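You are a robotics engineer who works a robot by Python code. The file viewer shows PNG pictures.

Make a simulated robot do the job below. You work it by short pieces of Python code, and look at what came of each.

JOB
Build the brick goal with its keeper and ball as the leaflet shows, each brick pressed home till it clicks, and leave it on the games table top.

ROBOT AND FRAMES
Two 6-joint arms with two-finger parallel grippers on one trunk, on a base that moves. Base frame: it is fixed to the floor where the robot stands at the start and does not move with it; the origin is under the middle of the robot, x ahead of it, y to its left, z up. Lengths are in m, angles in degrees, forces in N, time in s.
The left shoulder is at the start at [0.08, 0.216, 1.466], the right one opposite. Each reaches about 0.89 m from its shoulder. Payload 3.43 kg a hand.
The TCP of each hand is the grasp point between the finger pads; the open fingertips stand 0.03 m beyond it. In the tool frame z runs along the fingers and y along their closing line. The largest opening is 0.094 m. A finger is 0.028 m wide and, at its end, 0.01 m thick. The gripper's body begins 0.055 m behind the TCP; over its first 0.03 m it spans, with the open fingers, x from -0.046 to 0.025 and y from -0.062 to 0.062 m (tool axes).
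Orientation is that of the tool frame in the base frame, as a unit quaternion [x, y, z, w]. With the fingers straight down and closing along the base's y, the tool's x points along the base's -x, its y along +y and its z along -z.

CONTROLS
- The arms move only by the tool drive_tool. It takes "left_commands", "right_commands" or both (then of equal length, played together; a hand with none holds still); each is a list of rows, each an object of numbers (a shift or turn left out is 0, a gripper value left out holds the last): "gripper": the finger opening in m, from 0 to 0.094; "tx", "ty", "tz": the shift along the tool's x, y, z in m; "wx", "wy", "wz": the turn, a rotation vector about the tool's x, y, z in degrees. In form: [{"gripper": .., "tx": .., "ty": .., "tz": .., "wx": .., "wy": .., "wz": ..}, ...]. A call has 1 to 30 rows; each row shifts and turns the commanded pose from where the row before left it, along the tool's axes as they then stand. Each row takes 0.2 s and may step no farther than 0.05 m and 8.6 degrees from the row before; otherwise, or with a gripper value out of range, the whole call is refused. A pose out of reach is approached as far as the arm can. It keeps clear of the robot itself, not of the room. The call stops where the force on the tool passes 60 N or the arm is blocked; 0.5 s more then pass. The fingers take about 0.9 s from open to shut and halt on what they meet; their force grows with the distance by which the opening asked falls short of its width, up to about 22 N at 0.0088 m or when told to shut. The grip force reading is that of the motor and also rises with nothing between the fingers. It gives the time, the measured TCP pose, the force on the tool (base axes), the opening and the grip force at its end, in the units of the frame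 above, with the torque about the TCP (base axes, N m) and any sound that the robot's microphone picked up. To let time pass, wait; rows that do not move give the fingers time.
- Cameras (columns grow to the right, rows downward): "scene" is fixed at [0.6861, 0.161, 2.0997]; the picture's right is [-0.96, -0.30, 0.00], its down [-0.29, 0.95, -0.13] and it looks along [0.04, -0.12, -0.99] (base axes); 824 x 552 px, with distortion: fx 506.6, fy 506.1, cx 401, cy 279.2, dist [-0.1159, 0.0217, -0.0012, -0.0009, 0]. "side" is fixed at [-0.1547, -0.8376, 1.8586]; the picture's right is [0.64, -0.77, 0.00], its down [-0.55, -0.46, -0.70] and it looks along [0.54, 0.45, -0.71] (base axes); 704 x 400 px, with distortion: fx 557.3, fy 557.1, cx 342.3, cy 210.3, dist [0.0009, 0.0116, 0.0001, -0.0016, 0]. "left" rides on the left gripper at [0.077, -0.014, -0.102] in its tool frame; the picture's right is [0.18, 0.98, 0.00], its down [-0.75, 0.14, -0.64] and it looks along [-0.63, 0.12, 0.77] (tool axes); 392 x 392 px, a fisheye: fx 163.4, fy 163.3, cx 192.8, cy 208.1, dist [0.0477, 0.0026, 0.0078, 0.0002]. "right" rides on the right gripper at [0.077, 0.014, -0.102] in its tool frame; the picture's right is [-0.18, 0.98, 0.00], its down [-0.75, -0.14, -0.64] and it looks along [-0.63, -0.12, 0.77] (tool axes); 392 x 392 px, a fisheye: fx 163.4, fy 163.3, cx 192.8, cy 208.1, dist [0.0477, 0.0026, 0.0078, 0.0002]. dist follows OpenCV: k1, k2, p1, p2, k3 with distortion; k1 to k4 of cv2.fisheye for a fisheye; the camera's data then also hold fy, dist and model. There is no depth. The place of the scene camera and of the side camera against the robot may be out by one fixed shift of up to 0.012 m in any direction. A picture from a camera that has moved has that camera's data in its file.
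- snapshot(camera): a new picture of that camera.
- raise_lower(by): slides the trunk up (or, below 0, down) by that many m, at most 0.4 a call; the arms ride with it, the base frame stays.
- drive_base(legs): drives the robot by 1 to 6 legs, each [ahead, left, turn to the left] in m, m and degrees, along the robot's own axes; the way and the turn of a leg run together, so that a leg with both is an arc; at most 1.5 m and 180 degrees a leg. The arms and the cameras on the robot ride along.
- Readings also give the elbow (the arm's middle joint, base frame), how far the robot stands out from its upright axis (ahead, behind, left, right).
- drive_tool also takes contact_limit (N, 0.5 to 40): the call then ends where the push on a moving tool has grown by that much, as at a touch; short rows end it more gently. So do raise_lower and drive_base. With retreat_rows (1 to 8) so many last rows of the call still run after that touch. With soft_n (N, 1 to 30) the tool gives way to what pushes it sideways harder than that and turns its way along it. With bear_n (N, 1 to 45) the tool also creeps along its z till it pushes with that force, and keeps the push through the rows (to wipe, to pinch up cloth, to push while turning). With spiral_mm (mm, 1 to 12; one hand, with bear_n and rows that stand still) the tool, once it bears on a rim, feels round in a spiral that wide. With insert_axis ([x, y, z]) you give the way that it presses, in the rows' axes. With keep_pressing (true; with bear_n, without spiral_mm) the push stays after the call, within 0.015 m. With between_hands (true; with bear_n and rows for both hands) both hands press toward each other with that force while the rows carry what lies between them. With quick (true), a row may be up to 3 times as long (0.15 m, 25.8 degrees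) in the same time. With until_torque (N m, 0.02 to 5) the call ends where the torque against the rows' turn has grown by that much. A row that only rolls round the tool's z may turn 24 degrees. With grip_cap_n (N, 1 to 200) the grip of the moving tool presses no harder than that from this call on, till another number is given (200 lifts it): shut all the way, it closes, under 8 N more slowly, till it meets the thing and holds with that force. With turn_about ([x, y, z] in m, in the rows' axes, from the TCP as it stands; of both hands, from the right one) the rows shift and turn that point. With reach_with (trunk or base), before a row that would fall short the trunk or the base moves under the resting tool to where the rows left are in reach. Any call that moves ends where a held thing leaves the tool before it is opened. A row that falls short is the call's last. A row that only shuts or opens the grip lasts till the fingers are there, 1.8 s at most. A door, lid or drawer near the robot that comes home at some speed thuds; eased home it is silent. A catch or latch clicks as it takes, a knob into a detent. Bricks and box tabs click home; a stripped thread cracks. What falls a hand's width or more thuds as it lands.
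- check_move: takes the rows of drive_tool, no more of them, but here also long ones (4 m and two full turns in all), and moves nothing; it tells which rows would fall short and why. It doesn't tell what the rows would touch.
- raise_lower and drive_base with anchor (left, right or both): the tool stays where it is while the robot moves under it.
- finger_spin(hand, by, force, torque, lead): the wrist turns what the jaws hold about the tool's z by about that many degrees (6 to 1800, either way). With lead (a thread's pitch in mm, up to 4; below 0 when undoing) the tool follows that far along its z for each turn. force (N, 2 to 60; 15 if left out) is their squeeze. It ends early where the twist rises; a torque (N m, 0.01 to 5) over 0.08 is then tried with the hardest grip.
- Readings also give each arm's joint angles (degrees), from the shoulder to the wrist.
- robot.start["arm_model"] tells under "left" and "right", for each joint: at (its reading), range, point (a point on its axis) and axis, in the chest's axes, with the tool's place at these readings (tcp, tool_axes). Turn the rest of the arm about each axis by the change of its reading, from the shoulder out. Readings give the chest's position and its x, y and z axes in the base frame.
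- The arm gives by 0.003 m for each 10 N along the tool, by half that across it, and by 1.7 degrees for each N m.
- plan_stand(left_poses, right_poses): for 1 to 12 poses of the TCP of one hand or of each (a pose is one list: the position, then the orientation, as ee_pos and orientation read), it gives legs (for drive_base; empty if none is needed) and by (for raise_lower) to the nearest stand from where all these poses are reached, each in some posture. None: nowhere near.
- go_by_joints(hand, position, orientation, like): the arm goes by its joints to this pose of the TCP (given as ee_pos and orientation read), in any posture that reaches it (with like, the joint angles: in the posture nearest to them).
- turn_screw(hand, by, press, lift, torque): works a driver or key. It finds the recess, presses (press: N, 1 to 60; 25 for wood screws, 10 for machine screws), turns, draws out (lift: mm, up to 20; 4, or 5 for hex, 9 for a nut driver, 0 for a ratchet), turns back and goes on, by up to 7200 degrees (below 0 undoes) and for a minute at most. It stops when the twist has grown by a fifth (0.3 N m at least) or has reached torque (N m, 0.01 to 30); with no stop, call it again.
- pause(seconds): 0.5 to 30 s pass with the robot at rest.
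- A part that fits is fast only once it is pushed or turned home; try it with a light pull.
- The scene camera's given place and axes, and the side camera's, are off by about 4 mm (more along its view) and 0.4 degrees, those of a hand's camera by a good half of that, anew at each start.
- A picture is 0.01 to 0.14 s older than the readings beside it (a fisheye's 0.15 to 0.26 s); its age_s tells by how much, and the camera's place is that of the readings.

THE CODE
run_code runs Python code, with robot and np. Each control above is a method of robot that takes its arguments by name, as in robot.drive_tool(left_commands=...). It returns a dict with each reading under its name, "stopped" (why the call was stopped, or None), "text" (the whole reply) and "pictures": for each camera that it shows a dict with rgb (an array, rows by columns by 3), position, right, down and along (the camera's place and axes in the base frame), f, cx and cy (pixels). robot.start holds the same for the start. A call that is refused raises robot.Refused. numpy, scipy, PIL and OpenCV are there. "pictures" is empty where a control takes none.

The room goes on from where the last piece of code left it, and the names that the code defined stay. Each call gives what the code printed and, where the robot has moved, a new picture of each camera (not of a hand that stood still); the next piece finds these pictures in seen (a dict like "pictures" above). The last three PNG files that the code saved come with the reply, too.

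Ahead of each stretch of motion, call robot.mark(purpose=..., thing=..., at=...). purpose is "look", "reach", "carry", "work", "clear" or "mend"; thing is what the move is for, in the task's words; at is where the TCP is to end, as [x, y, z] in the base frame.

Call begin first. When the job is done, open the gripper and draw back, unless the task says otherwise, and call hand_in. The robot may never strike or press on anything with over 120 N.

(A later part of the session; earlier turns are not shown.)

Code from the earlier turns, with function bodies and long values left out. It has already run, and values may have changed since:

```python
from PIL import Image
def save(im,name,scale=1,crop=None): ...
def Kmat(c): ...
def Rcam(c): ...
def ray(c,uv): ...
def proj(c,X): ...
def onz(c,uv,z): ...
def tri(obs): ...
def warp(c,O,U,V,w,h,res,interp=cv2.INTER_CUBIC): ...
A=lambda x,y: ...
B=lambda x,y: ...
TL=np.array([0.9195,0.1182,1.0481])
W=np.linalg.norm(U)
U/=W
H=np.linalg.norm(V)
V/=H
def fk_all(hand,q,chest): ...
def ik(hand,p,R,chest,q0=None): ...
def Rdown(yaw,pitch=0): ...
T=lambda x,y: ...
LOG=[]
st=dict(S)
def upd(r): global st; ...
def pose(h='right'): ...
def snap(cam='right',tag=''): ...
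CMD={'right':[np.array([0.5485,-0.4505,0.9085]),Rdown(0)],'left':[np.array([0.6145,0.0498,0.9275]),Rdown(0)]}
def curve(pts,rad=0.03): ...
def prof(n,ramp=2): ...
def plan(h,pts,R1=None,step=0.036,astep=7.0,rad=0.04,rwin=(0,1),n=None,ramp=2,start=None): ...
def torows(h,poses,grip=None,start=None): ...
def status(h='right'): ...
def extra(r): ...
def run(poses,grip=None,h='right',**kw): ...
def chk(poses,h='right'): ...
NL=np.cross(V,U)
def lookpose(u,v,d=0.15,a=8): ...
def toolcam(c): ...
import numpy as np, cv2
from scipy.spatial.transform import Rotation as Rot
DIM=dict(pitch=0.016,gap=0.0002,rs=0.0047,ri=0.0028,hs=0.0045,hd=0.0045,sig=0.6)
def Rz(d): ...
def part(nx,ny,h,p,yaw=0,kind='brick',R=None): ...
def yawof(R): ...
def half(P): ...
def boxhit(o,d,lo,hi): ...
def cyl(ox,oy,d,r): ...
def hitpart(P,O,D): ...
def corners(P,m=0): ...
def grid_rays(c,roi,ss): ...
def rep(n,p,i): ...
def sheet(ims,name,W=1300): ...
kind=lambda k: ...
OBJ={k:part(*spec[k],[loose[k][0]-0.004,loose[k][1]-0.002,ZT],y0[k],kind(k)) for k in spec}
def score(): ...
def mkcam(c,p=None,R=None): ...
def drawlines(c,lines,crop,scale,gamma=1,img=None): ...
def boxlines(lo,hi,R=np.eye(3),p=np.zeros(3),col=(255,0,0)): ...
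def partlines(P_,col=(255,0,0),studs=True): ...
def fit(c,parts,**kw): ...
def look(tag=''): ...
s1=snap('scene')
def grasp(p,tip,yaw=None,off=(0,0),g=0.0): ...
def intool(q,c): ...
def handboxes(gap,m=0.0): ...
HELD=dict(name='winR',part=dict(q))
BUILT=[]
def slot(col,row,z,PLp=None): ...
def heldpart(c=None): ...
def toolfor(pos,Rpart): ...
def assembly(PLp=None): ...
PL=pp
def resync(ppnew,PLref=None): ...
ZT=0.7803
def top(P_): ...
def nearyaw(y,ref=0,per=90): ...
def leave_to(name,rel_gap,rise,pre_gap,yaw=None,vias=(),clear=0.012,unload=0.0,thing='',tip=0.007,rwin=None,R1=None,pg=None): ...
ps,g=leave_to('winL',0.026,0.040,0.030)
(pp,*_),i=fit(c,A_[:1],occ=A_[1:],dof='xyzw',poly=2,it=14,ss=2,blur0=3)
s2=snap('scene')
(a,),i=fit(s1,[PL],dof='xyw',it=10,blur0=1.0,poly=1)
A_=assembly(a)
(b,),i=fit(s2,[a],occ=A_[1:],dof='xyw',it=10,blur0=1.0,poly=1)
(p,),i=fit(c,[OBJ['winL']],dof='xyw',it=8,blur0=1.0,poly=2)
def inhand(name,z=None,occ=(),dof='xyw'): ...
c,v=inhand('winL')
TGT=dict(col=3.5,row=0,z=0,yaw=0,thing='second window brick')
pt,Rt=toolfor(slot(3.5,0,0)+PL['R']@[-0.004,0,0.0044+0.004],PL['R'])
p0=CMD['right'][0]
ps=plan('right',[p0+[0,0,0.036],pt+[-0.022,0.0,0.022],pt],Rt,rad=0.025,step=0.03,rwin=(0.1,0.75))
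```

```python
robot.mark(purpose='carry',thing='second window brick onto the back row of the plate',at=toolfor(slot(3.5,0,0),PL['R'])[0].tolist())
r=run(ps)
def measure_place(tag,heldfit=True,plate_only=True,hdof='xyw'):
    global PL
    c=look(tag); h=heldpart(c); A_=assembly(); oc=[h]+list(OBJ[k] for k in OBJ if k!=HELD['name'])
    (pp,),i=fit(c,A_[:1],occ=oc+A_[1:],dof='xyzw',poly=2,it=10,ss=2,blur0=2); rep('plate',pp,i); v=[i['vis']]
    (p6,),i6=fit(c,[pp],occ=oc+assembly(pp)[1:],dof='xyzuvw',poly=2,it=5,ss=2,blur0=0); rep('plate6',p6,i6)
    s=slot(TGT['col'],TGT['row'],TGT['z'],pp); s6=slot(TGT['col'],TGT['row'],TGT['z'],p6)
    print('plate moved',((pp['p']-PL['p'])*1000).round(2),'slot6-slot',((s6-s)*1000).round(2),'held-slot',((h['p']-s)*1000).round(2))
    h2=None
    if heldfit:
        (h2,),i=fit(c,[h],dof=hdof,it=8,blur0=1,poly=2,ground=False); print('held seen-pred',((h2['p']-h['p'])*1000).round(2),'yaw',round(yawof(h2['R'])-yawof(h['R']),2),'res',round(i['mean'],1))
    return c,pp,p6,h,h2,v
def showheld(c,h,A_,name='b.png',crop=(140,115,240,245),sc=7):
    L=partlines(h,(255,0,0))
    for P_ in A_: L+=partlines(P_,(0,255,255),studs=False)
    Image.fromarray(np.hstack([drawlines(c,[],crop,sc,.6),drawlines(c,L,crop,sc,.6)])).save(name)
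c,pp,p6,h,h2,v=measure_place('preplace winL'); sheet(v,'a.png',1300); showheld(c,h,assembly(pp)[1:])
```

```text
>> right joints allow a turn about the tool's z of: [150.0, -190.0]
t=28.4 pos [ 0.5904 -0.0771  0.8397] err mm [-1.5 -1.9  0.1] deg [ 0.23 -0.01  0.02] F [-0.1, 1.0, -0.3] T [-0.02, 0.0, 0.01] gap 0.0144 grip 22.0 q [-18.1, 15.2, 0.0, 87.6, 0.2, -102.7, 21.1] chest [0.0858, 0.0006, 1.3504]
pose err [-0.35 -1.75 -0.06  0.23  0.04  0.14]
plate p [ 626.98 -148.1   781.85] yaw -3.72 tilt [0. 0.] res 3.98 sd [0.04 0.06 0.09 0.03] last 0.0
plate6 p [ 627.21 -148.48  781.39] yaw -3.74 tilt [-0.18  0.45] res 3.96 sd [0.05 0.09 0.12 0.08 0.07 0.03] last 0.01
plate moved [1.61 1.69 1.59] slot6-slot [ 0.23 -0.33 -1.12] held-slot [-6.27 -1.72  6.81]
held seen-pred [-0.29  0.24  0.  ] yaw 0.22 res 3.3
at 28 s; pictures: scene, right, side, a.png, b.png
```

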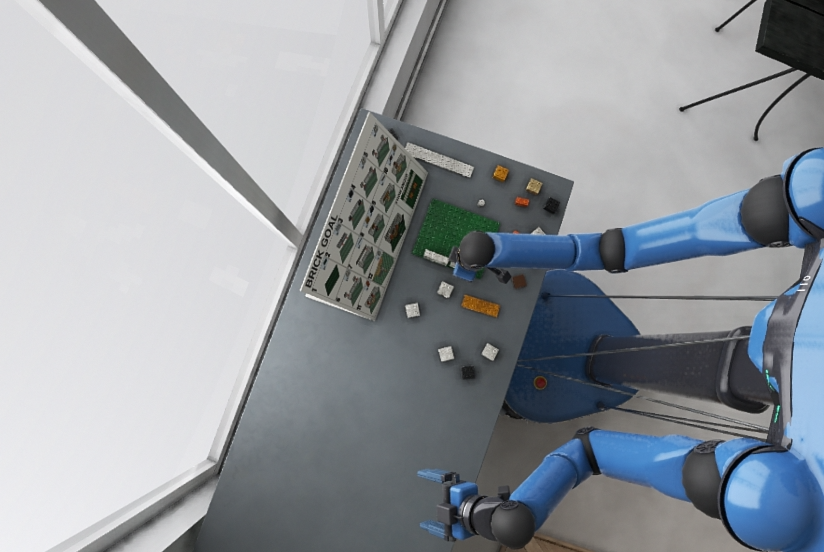

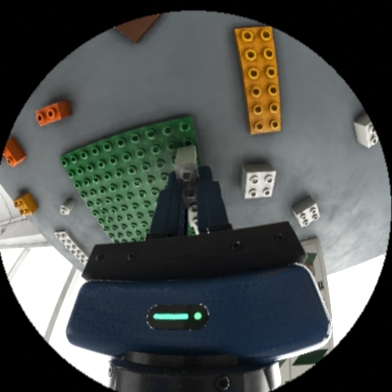

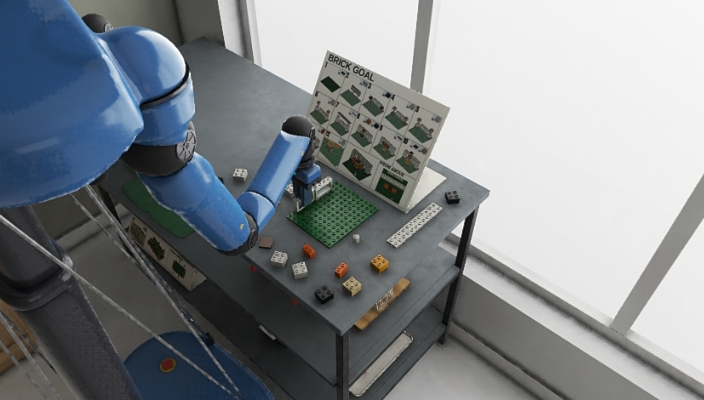

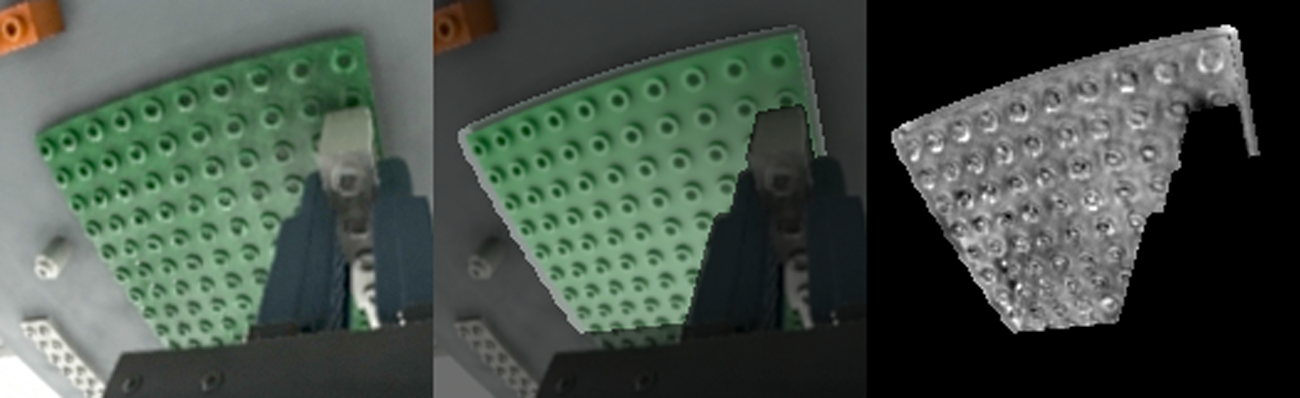

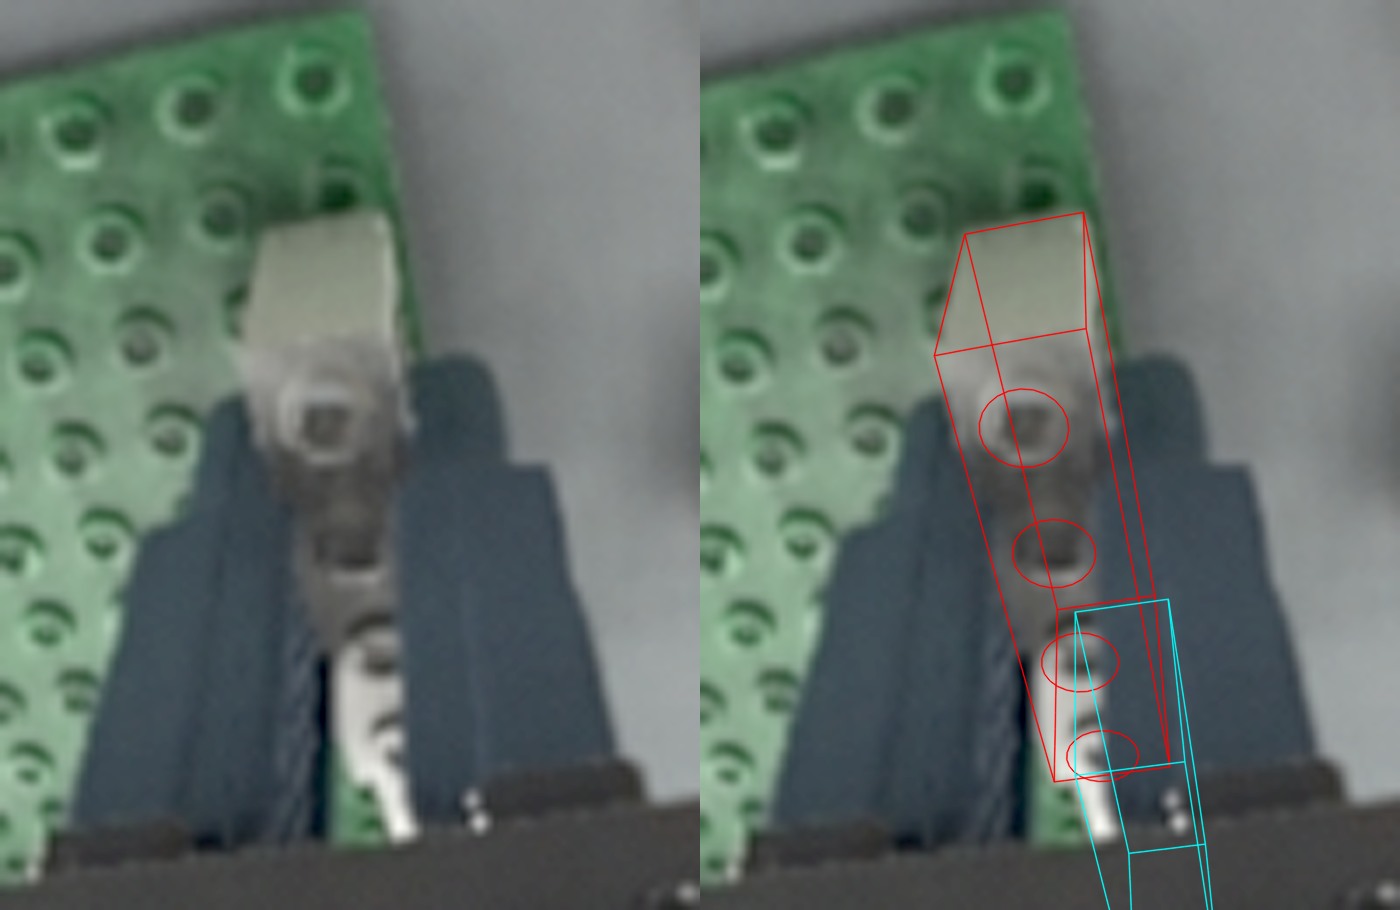

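```python
def press(c,p6,h2=None,over=0.009,bias=(0,0),limit=30,thing=None,blend=0.5):
    global PL
    if h2 is not None:
        h=heldpart(c); hh=dict(h); hh['p']=h['p']+blend*(h2['p']-h['p']); HELD['p']=intool(hh,c)[0]
    s=slot(TGT['col'],TGT['row'],TGT['z'],p6)+p6['R']@[bias[0],bias[1],0]
    Rp=Rz(yawof(p6['R'])+TGT['yaw'])
    pt,Rt=toolfor(s,Rp); p0=CMD['right'][0]
    print('corr mm',((pt-p0)*1000).round(2),'deg',Rot.from_matrix(Rt@CMD['right'][1].T).as_rotvec(degrees=True).round(2))
    lat=np.linalg.norm((pt-p0)[:2]); ps=[]
    if lat>0.004: ps.append((np.r_[(pt[:2]+p0[:2])/2,p0[2]],Rt))
    z1=min(p0[2],pt[2]+0.0065); ps.append((np.r_[pt[:2],z1],Rt))
    n=int(np.ceil((z1-pt[2]+over)/0.0028))
    ps+=[(np.r_[pt[:2],z],Rt) for z in np.linspace(z1,pt[2]-over,n+1)[1:]]
    robot.mark(purpose='work',thing='press the '+(thing or TGT['thing'])+' home',at=pt.tolist())
    r=run(ps,contact_limit=limit)
    PL=dict(p6); PL['R']=Rz(yawof(p6['R'])); s_=slot(TGT['col'],TGT['row'],TGT['z'],p6); PL['p']=PL['p']+s_-slot(TGT['col'],TGT['row'],TGT['z'])
    TGT['over']=over; TGT['seat']=pt
    return r
def verify(tag):
    c=snap('right',tag); p,R=CMD['right']; c=mkcam(c,np.r_[p[:2],TGT['seat'][2]],R)
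    h=heldpart(c); A_=assembly()
    (p6,),i=fit(c,A_[:1],occ=[h]+A_[1:]+[OBJ[k] for k in OBJ if k!=HELD['name']],dof='xyzuvw',poly=2,it=10,ss=2,blur0=1.5,prior=dict(u=.4,v=.4))
    s=slot(TGT['col'],TGT['row'],TGT['z'],p6); print('grip-slot',((h['p']-s)*1000).round(2),end=' ')
    (h3,),i=fit(c,[h],dof='xyzw',it=8,blur0=1,poly=2,ground=False,prior=dict(x=1,y=.5,z=2,w=1)); print('seen-slot',((h3['p']-s)*1000).round(2),'yaw',round(yawof(h3['R'])-yawof(p6['R']),2))
    t=dict(h); t['p']=s; t['R']=p6['R']@Rz(TGT['yaw'])
    showheld(c,t,assembly(p6)[1:])
    return c,p6
r=press(c,p6,h2,bias=(-0.0002,0))
c,p6=verify('pressed winL')
```

```text
corr mm [ 6.46  1.3  -7.93] deg [ 0.    0.   -0.53]
  >> right joints allow a turn about the tool's z of: [150.0, -190.0] | heard: click
t=30.3 pos [ 0.5983 -0.0742  0.8307] err mm [-0.  -0.3  8.1] deg [ 0.11 -0.23  0.21] F [-2.2, -1.9, 18.6] T [0.01, 0.09, 0.02] gap 0.0144 grip 21.9 q [-18.0, 16.3, 0.0, 84.1, 0.1, -100.2, 21.5] chest [0.0835, -0.0014, 1.3508]
grip-slot [ 0.65  0.04 -1.08] seen-slot [ 0.46  0.1  -0.85] yaw 0.18
at 30 s; pictures: scene, right, side, b.png
```

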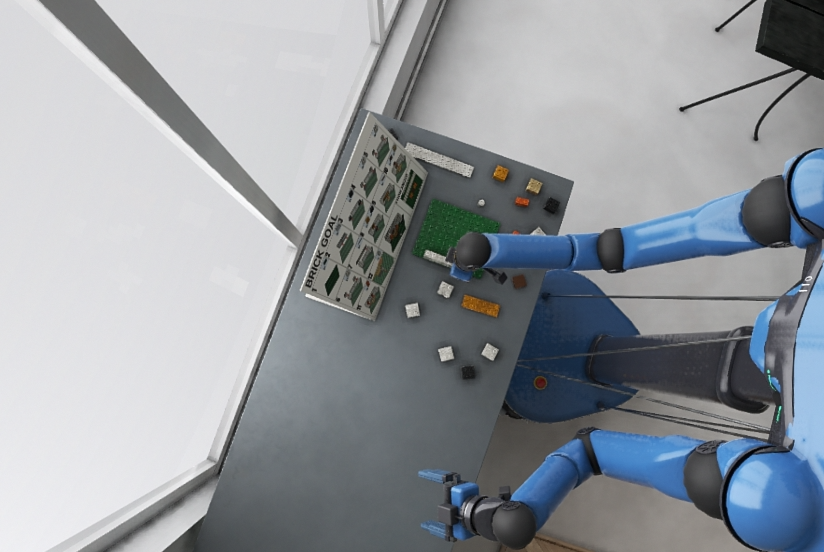

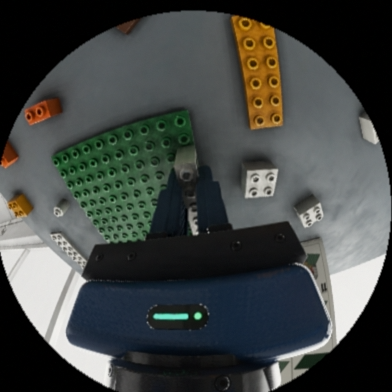

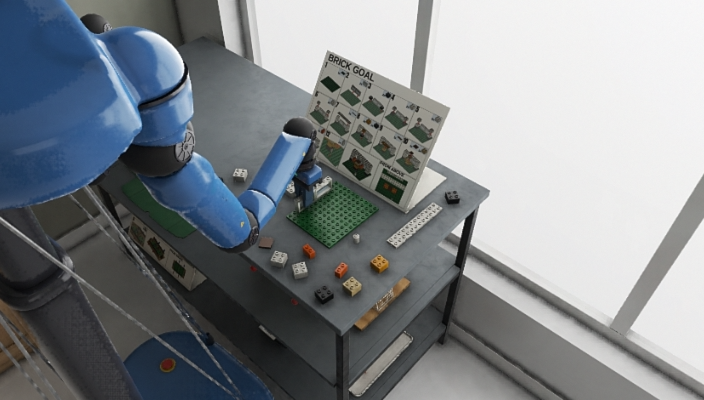

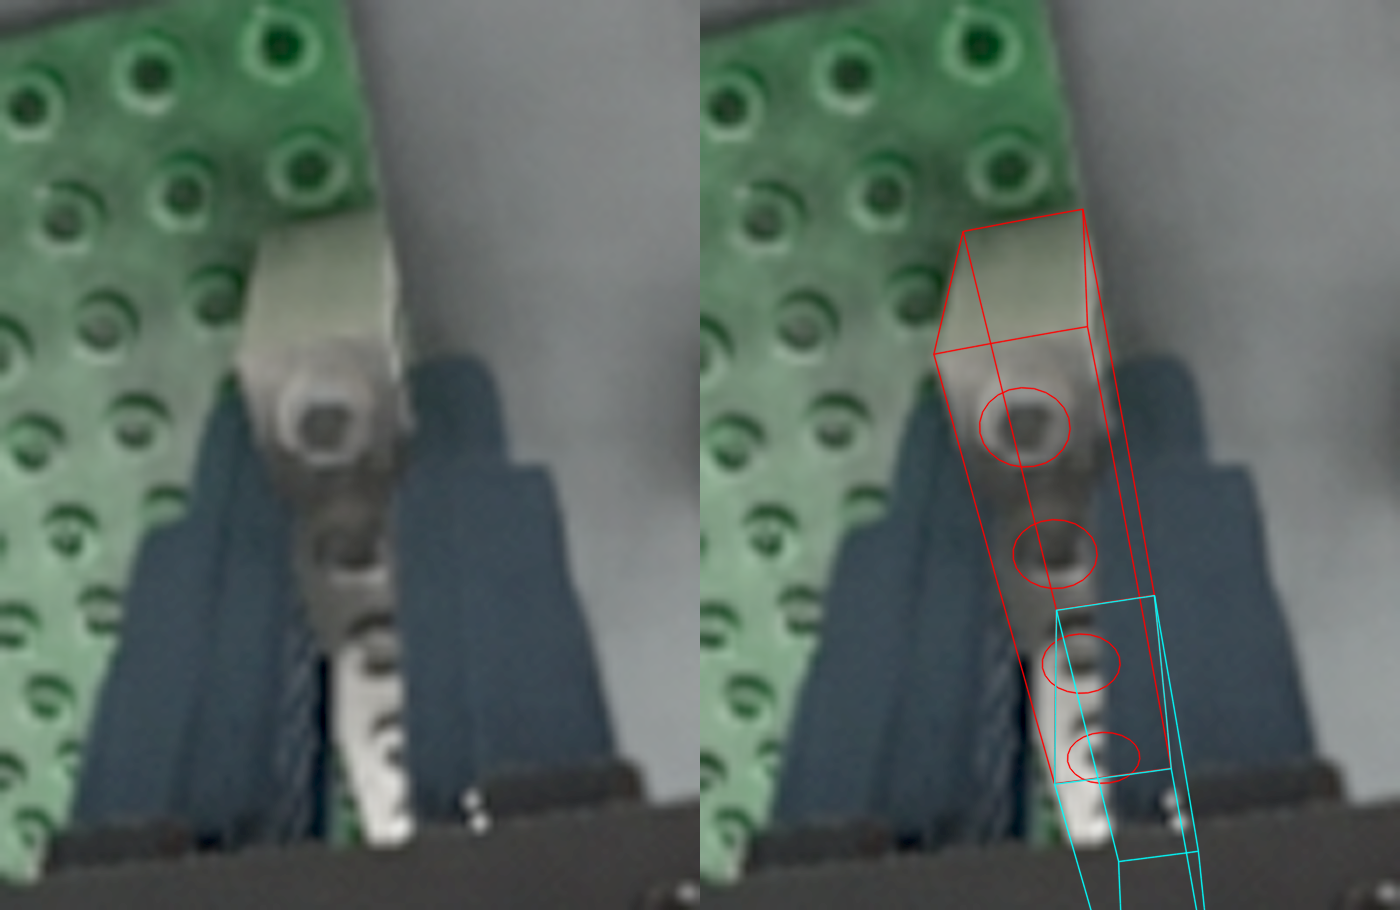

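```python
def boxpts(lo,hi,d=0.004):
    ax=[np.linspace(lo[i],hi[i],max(2,int(np.ceil((hi[i]-lo[i])/d))+1)) for i in range(3)]
    G=np.stack(np.meshgrid(*ax,indexing='ij'),-1); m=np.ones(G.shape[:3],bool); m[1:-1,1:-1,1:-1]=False
    return G[m]
def handpts(gap):
    B=handboxes(gap); pts=[boxpts(lo,hi) for lo,hi in B[:4]]+[boxpts(np.array([-0.046,-0.062,-0.085]),np.array([0.025,0.062,-0.055]),0.008),
        boxpts(np.array([-0.04,-0.072,-0.125]),np.array([0.035,0.072,-0.085]),0.01),boxpts(np.array([0.058,-0.008,-0.135]),np.array([0.11,0.038,-0.085]),0.01),boxpts(np.array([-0.045,-0.045,-0.25]),np.array([0.045,0.045,-0.125]),0.015)]
    return np.vstack(pts)
def sdbox(X,P_):
    hx,hy=half(P_); t=top(P_); L=(X-P_['p'])@P_['R']; q=np.abs(L-[0,0,t/2])-[hx,hy,t/2]
    return np.linalg.norm(np.maximum(q,0),axis=1)+np.minimum(q.max(1),0)
LEAF=dict(nx=0.43/.016,ny=0.31/.016,h=0.012,kind='tile',R=np.stack([U,-V,NL],1),p=TL+U*W/2+V*H/2-NL*0.009)
def clearance(ps,gap,held=False,skip=(),start=None,quiet=False):
    pts=handpts(gap)
    if held:
        P_=HELD['part']; hx,hy=half(P_); pts=np.vstack([pts,boxpts(np.array([-hx,-hy,0]),np.array([hx,hy,P_['h']]))@HELD['R'].T+HELD['p']])
    A_=assembly(); obs={'plate':A_[0],'leaflet':LEAF}; obs.update({'b_'+b['name']:a for b,a in zip(BUILT,A_[1:])}); obs.update({k:v for k,v in OBJ.items() if not(held and k==HELD['name'])})
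    seq=[tuple(CMD['right']) if start is None else start]+list(ps)+[ps[-1]]*2; out={}
    pl=seq[0][0].copy()
    for a,b in zip(seq[:-1],seq[1:]):
        rv=Rot.from_matrix(a[1].T@b[1]).as_rotvec()
        for f in(.25,.5,.75,1):
            p=a[0]+(b[0]-a[0])*f; R=a[1]@Rot.from_rotvec(rv*f).as_matrix(); pl+=(p-pl)*0.3
            for pp_ in(p,pl):
                X=pts@R.T+pp_
                for k,o in obs.items():
                    if k in skip or np.linalg.norm(o['p'][:2]-p[:2])>0.35: continue
                    out[k]=min(out.get(k,9),sdbox(X,o).min())
    s=sorted(out.items(),key=lambda kv:kv[1])
    if not quiet: print('clear mm:',[(k,round(float(v)*1000,1)) for k,v in s[:6]])
    return s[0][1]
def release(gap,unload=None,shift=(0,0,0)):
    p0,R0=CMD['right']; up=np.r_[p0[:2],TGT['seat'][2]-0.0005] if unload is None else p0+[0,0,unload]
    up=up+shift
    robot.mark(purpose='clear',thing=TGT['thing'],at=up.tolist())
    r=run([(up,R0),(up,R0)],grip={1:gap})
    BUILT.append(dict(name=HELD['name'],part=OBJ.pop(HELD['name']),**TGT))
def plan_reach(name,ztravel,yaw=None,clear=0.010,vias=(),R1=None,pg=None,rwin=None):
    o=OBJ[name]; p0,R0=CMD['right']
    if yaw is not None: o['R']=Rz(yaw)
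    if pg is None: pg=np.r_[o['p'][:2],ZT+top(o)+clear+0.03]
    d=(pg-p0)[:2]; d/=np.linalg.norm(d)
    pts=[np.r_[p0[:2],ztravel]]+list(vias)
    if not len(vias) and ztravel>pg[2]+0.02: pts+=[np.r_[pg[:2]-d*min(0.05,ztravel-pg[2]),ztravel]]
    pts+=[pg+[0,0,0.012]-np.r_[d*0.004,0],pg]
    C,s=curve([p0]+pts,0.015)
    return plan('right',pts,Rdown(yawof(o['R'])) if R1 is None else R1,rad=0.015,step=0.034,rwin=rwin or (min(.5,(ztravel-p0[2]+0.005)/s[-1]),0.95))
def do_reach(name,ps,gap,thing,tip=0.007,gi=3):
    r=robot.check_move(right_commands=torows('right',ps)); assert 'every row' in r['text'],r['text']
    robot.mark(purpose='reach',thing=thing,at=np.r_[OBJ[name]['p'][:2],ZT+tip+0.03].tolist())
    return run(ps,{min(gi,len(ps)-1):gap})
def measure_pick(name,dof='xyw',others=()):
    c=look('pre '+name); o=dict(OBJ[name]); o['p']=np.r_[o['p'][:2],ZT]
    (p,),i=fit(c,[o],dof=dof,it=12,blur0=2.5,poly=2); rep(name,p,i); v=[i['vis']]
    (p2,),i2=fit(c,[p],dof=dof+'z',it=6,blur0=0,poly=2); rep('   free z',p2,i2)
    d=np.linalg.norm(p['p']-o['p']); print('shift mm',round(d*1000,1))
    for k in others:
        (q,),j=fit(c,[OBJ[k]],dof='xyw' if k!='ball' else 'xy',it=10,blur0=2.0,poly=1); rep('  '+k,q,j); OBJ[k]=q
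    OBJ[name]=p; sheet(v,'a.png',800)
    return c,p,(d<0.005 and i['mean']<6.5 and np.abs(i['last']).max()<0.15)
cs=mkcam(LOG[[l['tag'] for l in LOG].index('pre winR')],*LOG[[l['tag'] for l in LOG].index('pre winR')]['cmd'])
for k in ['org','tan','g2','g1','ball','k2']:
    OBJ[k]['p'][2]=ZT; (q,),j=fit(cs,[OBJ[k]],dof='xyw' if k!='ball' else 'xy',it=12,blur0=2.5,poly=1); rep(k,q,j); OBJ[k]=q
for k in ['w5','w6','tile','bar']:
    OBJ[k]['p'][2]=ZT; (q,),j=fit(s2,[OBJ[k]],dof='xyw',it=14,blur0=1.5); q['p']=q['p']+[-0.003,0.002,0]; rep(k,q,j); OBJ[k]=q
release(0.026)
ps=plan_reach('k1',0.7867+0.0428+0.012+0.03); 
if clearance(ps,0.026)>0.002:
    do_reach('k1',ps,0.046,'black 2x2 brick for the far post')
    c,p,ok=measure_pick('k1'); print(ok)
```

```text
org p [ 563.39 -354.36  780.3 ] yaw -7.23 tilt [0. 0.] res 3.44 sd [0.07 0.08 0.28] last 0.01
tan p [ 467.68 -345.92  780.3 ] yaw -6.33 tilt [0. 0.] res 4.28 sd [0.03 0.05 0.16] last 0.0
g2 p [ 488.22 -294.76  780.3 ] yaw 5.94 tilt [0. 0.] res 4.03 sd [0.06 0.09 0.4 ] last 0.01
g1 p [ 482.8  -195.44  780.3 ] yaw 78.14 tilt [0. 0.] res 3.8 sd [0.07 0.09 0.3 ] last 0.03
ball p [ 591.76 -259.05  780.3 ] yaw 0.0 tilt [0. 0.] res 2.59 sd [0.11 0.08] last 0.02
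k2 p [ 408.18 -310.26  780.3 ] yaw -12.2 tilt [0. 0.] res 1.93 sd [0.09 0.09 0.41] last 0.07
w5 p [ 414.5  -155.03  780.3 ] yaw 24.2 tilt [0. 0.] res 3.94 sd [0.24 0.28 1.01] last 0.17
w6 p [ 422.11 -218.3   780.3 ] yaw -33.43 tilt [0. 0.] res 5.36 sd [0.28 0.33 1.1 ] last 0.07
tile p [435.05 -85.43 780.3 ] yaw 32.41 tilt [0. 0.] res 1.67 sd [0.74 0.81 1.28] last 0.07
bar p [ 732.25 -342.66  780.3 ] yaw -4.28 tilt [0. 0.] res 7.51 sd [0.42 0.29 0.23] last 0.07
  >> right joints allow a turn about the tool's z of: [150.0, -190.0]
t=31.2 pos [ 0.597  -0.074   0.8302] err mm [-1.3 -0.1 -0.9] deg [0.12 0.23 0.09] F [-0.1, 0.4, -0.8] T [-0.03, 0.01, 0.03] gap 0.0256 grip 0.0 q [-18.1, 16.3, 0.0, 84.4, 0.1, -100.9, 21.6] chest [0.0851, 0.0004, 1.3501]
clear mm: [('b_winL', 0.6), ('k1', 10.0), ('plate', 10.3), ('b_winR', 19.9), ('w3', 25.6), ('w2', 26.7)]
at 31 s; pictures: scene, right, side
```

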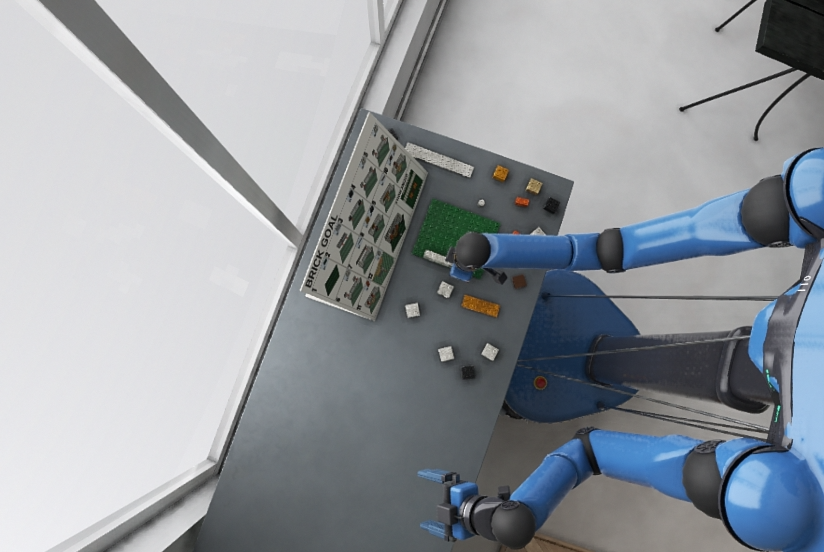

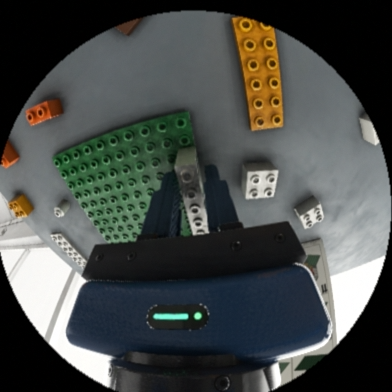

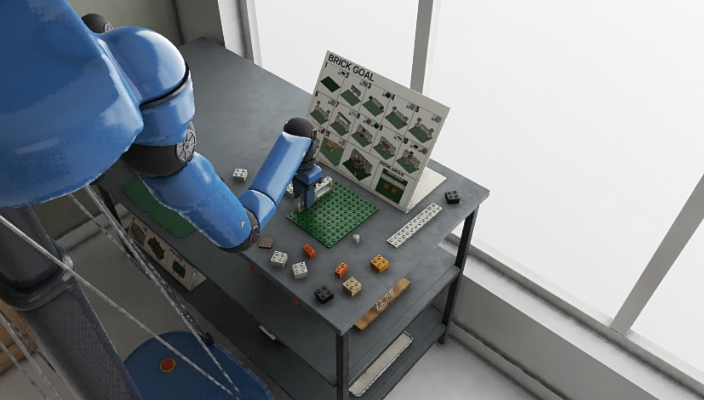

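```python
def plan(h,pts,R1=None,step=0.04,astep=7.5,rad=0.04,rwin=(0,1),n=None,ramp=2,start=None,acc=0.45):
    p0,R0=CMD[h] if start is None else start
    R1=R0 if R1 is None else R1
    C,s=curve([p0]+list(pts),rad); L=max(s[-1],1e-6)
    rv=Rot.from_matrix(R0.T@R1).as_rotvec(); ang=np.degrees(np.linalg.norm(rv))
    M=400; ss=np.linspace(0,L,M); X=np.stack([np.interp(ss,s,C[:,j]) for j in range(3)],1); ds=L/(M-1)
    from scipy.ndimage import gaussian_filter1d as gf
    Tn=np.gradient(X,axis=0)/ds; kap=np.linalg.norm(np.gradient(gf(Tn,max(1,0.003/ds),axis=0,mode='nearest'),axis=0),axis=1)/ds
    g=np.clip((ss/L-rwin[0])/(rwin[1]-rwin[0]),0,1); dg=np.gradient(g)/ds*ang
    v=np.minimum(np.minimum(step/0.2,np.sqrt(acc/np.maximum(kap,1e-3))),astep/0.2/np.maximum(dg,1e-6)); v[0]=min(v[0],0.03); v[-1]=min(v[-1],0.015)
    for i in range(1,M): v[i]=min(v[i],np.sqrt(v[i-1]**2+2*acc*ds))
    for i in range(M-2,-1,-1): v[i]=min(v[i],np.sqrt(v[i+1]**2+2*acc*0.7*ds))
    t=np.r_[0,np.cumsum(2*ds/(v[1:]+v[:-1]))]; N=n or int(np.ceil(t[-1]/0.2)); sk=np.interp(np.arange(1,N+1)/N*t[-1],t,ss)
    return [(np.array([np.interp(si,ss,X[:,j]) for j in range(3)]),R0@Rot.from_rotvec(rv*np.interp(si,ss,g)).as_matrix()) for si in sk]
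ps=plan_reach('k1',0.7867+0.0428+0.016+0.03); print(len(ps))
if clearance(ps,0.026)>0.002:
    do_reach('k1',ps,0.046,'black 2x2 brick for the far post')
    c,p,ok=measure_pick('k1'); print(ok)
```

```text
13
clear mm: [('b_winL', 3.0), ('k1', 10.0), ('plate', 10.6), ('b_winR', 19.9), ('w3', 25.7), ('w2', 26.7)]
  >> right joints allow a turn about the tool's z of: [140.0, -200.0]
t=34.3 pos [0.5018 0.1761 0.8442] err mm [ 1.2 -1.8  0.3] deg [-0.04  0.22  0.02] F [-0.5, -0.2, -0.6] T [-0.06, -0.01, 0.0] gap 0.0456 grip 0.1 q [-49.4, 27.1, 0.0, 70.2, 0.1, -97.5, 27.2] chest [0.0854, 0.0005, 1.3502]
pose err [ 1.3  -1.69  0.05 -0.05  0.21  0.05]
k1 p [497.5  176.69 780.3 ] yaw 23.16 tilt [0. 0.] res 4.08 sd [0.09 0.07 0.31] last 0.01
   free z p [497.4  176.68 780.46] yaw 23.18 tilt [0. 0.] res 4.08 sd [0.42 0.1  0.31 0.78] last 0.04
shift mm 3.3
True
at 34 s; pictures: scene, right, side, a.png
```

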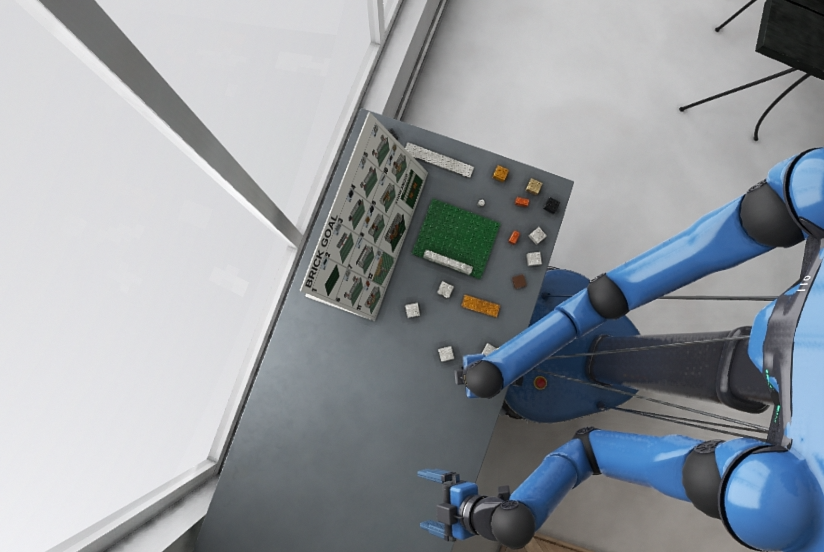

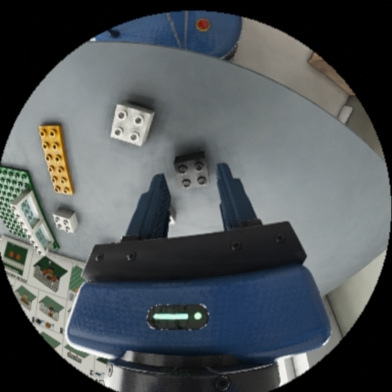

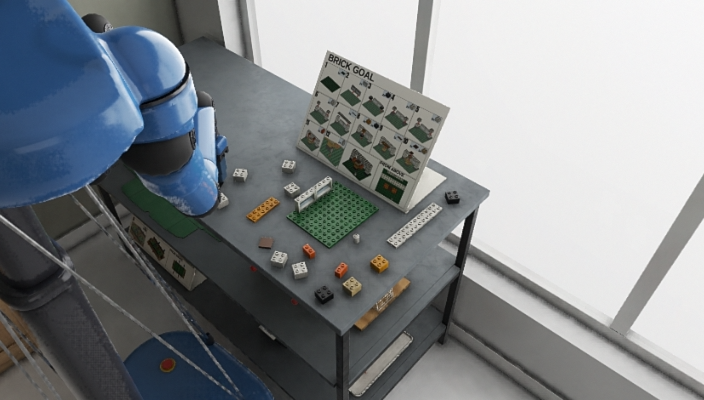

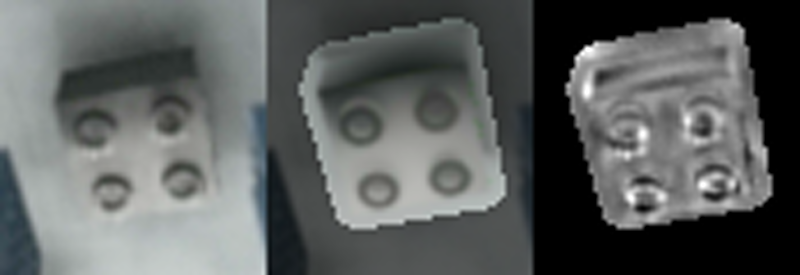

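```python
def mfit(c,o,dof='xyw',poly=1,occ=(),ground=True,dx=(-.003,-.0015,0,.0015,.003),dy=(0,),verbose=True):
    res=[]
    for a in dx:
        for b in dy:
            t=dict(o); t['p']=o['p']+np.r_[(c['R']@[a,b,0])[:2],0]
            (q,),i=fit(c,[t],dof=dof,it=8,blur0=0.8,poly=poly,occ=occ,ground=ground); res.append((i['rms'],q,i))
    if verbose: print([(round(r_,2),(q['p'][:2]*1000).round(1).tolist(),round(yawof(q['R']),1)) for r_,q,i in res])
    res.sort(key=lambda t:t[0]); return res[0][1],res[0][2]
o=dict(p); o['p']=np.array([0.4995,0.178,ZT])
q,i=mfit(c,o); rep('k1',q,i)
Image.fromarray(np.hstack([drawlines(c,partlines(p),(165,140,220,200),10,.7),drawlines(c,partlines(q),(165,140,220,200),10,.7)])).save('b.png'); sheet([i['vis']],'a.png',900)
```

```text
[(6.24, [500.7, 177.5], np.float64(23.8)), (6.2, [500.5, 177.4], np.float64(23.6)), (6.21, [500.4, 177.4], np.float64(23.6)), (7.17, [497.6, 176.7], np.float64(23.4)), (7.14, [497.6, 176.7], np.float64(23.3))]
k1 p [500.48 177.45 780.3 ] yaw 23.64 tilt [0. 0.] res 4.44 sd [0.09 0.07 0.31] last 0.02
at 34 s; pictures: b.png, a.png
```

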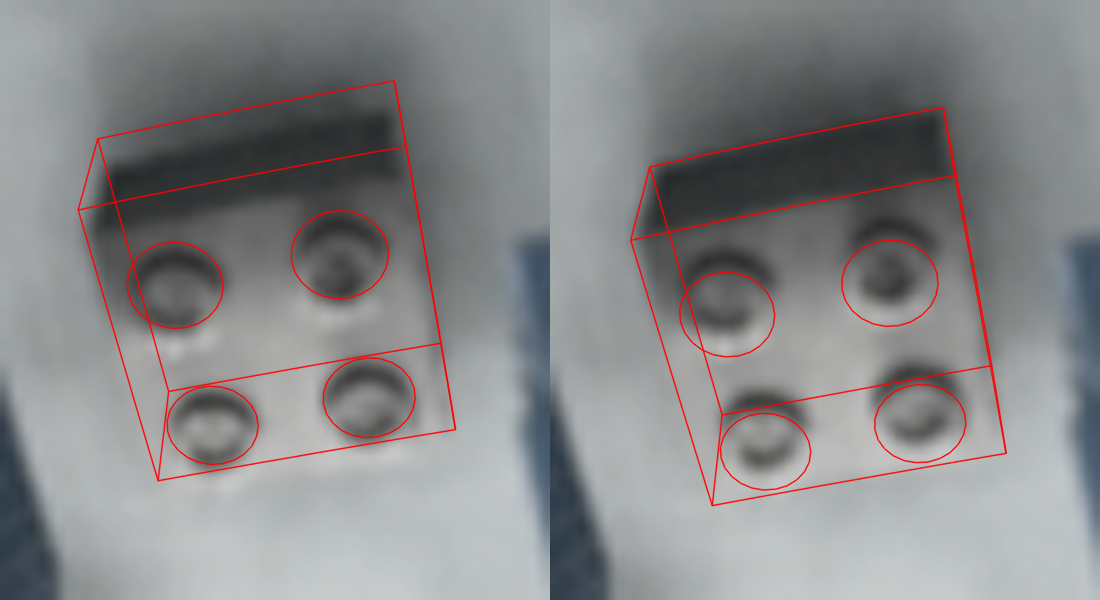

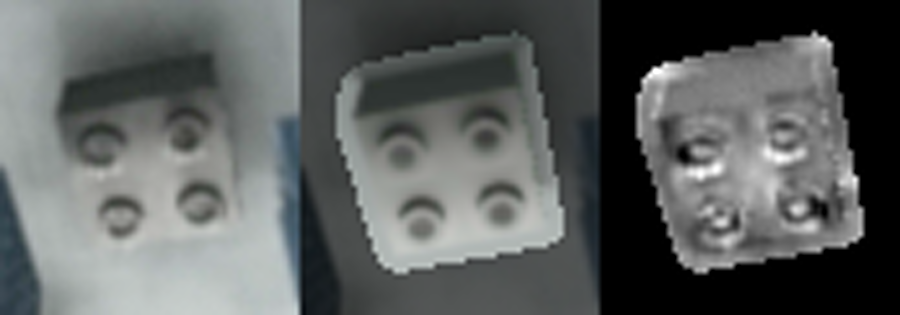

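```python
def measure_pick(name,dof='xyw',others=(),occ=()):
    c=look('pre '+name); o=dict(OBJ[name]); o['p']=np.r_[o['p'][:2],ZT]
    (p,),i=fit(c,[o],dof=dof,it=10,blur0=2.5,poly=0,occ=occ)
    p,i=mfit(c,p,dof,poly=1,occ=occ,verbose=False); (p,),i=fit(c,[p],dof=dof,it=5,blur0=0,poly=2,occ=occ); rep(name,p,i); v=i['vis']
    (p2,),i2=fit(c,[p],dof=dof+'z',it=6,blur0=0,poly=2,occ=occ); rep('   free z',p2,i2)
    d=np.linalg.norm(p['p']-o['p']); print('shift mm',round(d*1000,1))
    for k in others:
        (q,),j=fit(c,[OBJ[k]],dof='xyw' if k!='ball' else 'xy',it=10,blur0=2.0,poly=1); rep('  '+k,q,j); OBJ[k]=q
    OBJ[name]=p; VIS.clear(); VIS.append(v); sheet(VIS,'a.png',800)
    return c,p,(d<0.005 and i['mean']<6.5 and np.abs(i['last']).max()<0.2)
VIS=[]
def inhand(name,occ=(),dof='xyw',ywt=0.6):
    c=look('grasp '+name); p=dict(OBJ[name])
    q,i=mfit(c,p,dof,poly=1,occ=occ,dx=(-.002,0,.002),verbose=False)
    (q,),i=fit(c,[q],occ=occ,dof=dof,it=5,blur0=0,poly=2); rep(name+' held',q,i); VIS.append(i['vis']); sheet(VIS,'a.png',800); res=i['mean']
    (q2,),i=fit(c,[q],occ=occ,dof=dof+'z',it=8,blur0=0,poly=2); rep('   free z',q2,i)
    HELD.clear(); HELD.update(name=name,part=dict(q)); HELD['p'],HELD['R']=intool(q,c)
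    e=Rot.from_matrix(q['R']@p['R'].T).as_rotvec(degrees=True)[2]
    print('in tool',(HELD['p']*1000).round(2),'yaw vs aim',round(e,2))
    HELD['R']=c['R'].T@Rz(yawof(p['R'])+ywt*e)
    return c,res
def plan_carry(zb,yaw=None,vias=(),hover=0.0084,off=(0,0),rwin=None,zb2=None):
    Rp=PL['R']@Rz(TGT['yaw']); s=slot(TGT['col'],TGT['row'],TGT['z'])
    pt,Rt=toolfor(s+PL['R']@[off[0],off[1],hover],Rp); p0=CMD['right'][0]
    zt=p0[2]+zb-ZT; d=(pt-p0)[:2]; d/=np.linalg.norm(d)
    zl=p0[2]+(zb2 or zb)-ZT
    pts=[np.r_[p0[:2],min(zt,p0[2]+0.034)]]
    if zt>p0[2]+0.04: pts+=[np.r_[p0[:2]+d*min(0.06,(zt-p0[2]-0.034)*1.5),zt]]
    pts+=list(vias)+[np.r_[pt[:2],max(zl,pt[2]+0.008)],pt]
    C,s_=curve([p0]+pts,0.02)
    return plan('right',pts,Rt,rad=0.02,step=0.036,rwin=rwin or (0.03/s_[-1],0.85))
def do_carry(ps):
    r=robot.check_move(right_commands=torows('right',ps)); assert 'every row' in r['text'],r['text']
    robot.mark(purpose='carry',thing=TGT['thing']+' to its studs',at=toolfor(slot(TGT['col'],TGT['row'],TGT['z']),PL['R']@Rz(TGT['yaw']))[0].tolist())
    return run(ps)
def measure_place(tag,hdof='xyw'):
    c=look(tag); h=heldpart(c); A_=assembly(); oc=[h]+list(OBJ[k] for k in OBJ if k!=HELD['name'])
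    (pp,),i=fit(c,A_[:1],occ=oc+A_[1:],dof='xyzw',poly=1,it=10,ss=2,blur0=2)
    (p6,),i=fit(c,[pp],occ=oc+assembly(pp)[1:],dof='xyzuvw',poly=2,it=6,ss=2,blur0=0,prior=dict(u=.4,v=.4)); rep('plate6',p6,i); v=[i['vis']]
    s=slot(TGT['col'],TGT['row'],TGT['z'],p6)
    print('slot moved',((s-slot(TGT['col'],TGT['row'],TGT['z']))*1000).round(2),'held-slot',((h['p']-s)*1000).round(2),'n',i['n'])
    ok=i['mean']<6 and np.linalg.norm(s-slot(TGT['col'],TGT['row'],TGT['z']))<0.005
    (h2,),i=fit(c,[h],dof=hdof,it=8,blur0=0.7,poly=2,ground=False); print('held seen-pred',((h2['p']-h['p'])*1000).round(2),'yaw',round(yawof(h2['R'])-yawof(h['R']),2),'res',round(i['mean'],1))
    ok=ok and np.linalg.norm(h2['p']-h['p'])<0.0009
    sheet(v,'c.png',1200); showheld(c,h,assembly(p6)[1:])
    return c,p6,h2,ok
q['R']=Rz(23.4); OBJ['k1']=q
grasp(q,0.0075)
c,res=inhand('k1')
assert 0.029<st['right_finger_gap']<0.0325
TGT=dict(col=10.5,row=2.5,z=0,yaw=0,thing='black 2x2 brick of the far post')
ps=plan_carry(0.841); print(len(ps))
if clearance(ps,0.031,held=True)>0.002 and np.abs(HELD['p'][:2]).max()<0.002:
    do_carry(ps); c,p6,h2,ok=measure_place('preplace k1'); print(ok)
```

```text
>> right joints allow a turn about the tool's z of: [140.0, -190.0]
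t=36.1 pos [0.5022 0.1783 0.8186] err mm [1.7 0.9 0.8] deg [-0.14  0.09 -0.22] F [-0.4, -0.1, 1.0] T [0.02, 0.02, -0.01] gap 0.0309 grip 22.0 q [-49.4, 27.4, 0.0, 65.2, 0.1, -92.7, 26.2] chest [0.0853, 0.0005, 1.3502]
pose err [ 2.58  0.56  0.55 -0.1   0.17 -0.19]
k1 held p [499.75 176.69 780.3 ] yaw 22.52 tilt [0. 0.] res 3.44 sd [0.07 0.05 0.26] last 0.03
   free z p [499.61 176.66 780.51] yaw 22.48 tilt [0. 0.] res 3.47 sd [0.41 0.1  0.26 0.63] last 0.01
in tool [ 0.97 -0.4  37.5 ] yaw vs aim -0.88
16
clear mm: [('b_winR', 3.2), ('plate', 4.0), ('b_winL', 15.0), ('w3', 20.5), ('w4', 28.7), ('leaflet', 32.2)]
  >> right joints allow a turn about the tool's z of: [160.0, -180.0]
t=39.7 pos [ 0.7103 -0.1211  0.8325] err mm [ 0.2  0.3 -0.5] deg [-0.11  0.    0.  ] F [0.1, -0.1, -1.0] T [0.0, -0.02, -0.01] gap 0.0309 grip 22.5 q [-9.9, 34.5, 0.0, 55.9, -0.1, -90.3, 13.1] chest [0.0855, 0.0005, 1.3502]
pose err [ 0.27  0.23 -0.62 -0.1  -0.08  0.06]
plate6 p [ 626.42 -148.19  780.14] yaw -3.65 tilt [-0.02  0.15] res 4.1 sd [0.02 0.02 0.06 0.06 0.05 0.02] last 0.0
slot moved [-0.81  0.38 -0.63] held-slot [ 0.81 -0.38  9.03] n 22840
held seen-pred [ 0.06 -0.06  0.  ] yaw 0.46 res 2.1
True
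at 40 s; pictures: scene, right, side, a.png, c.png, b.png
```

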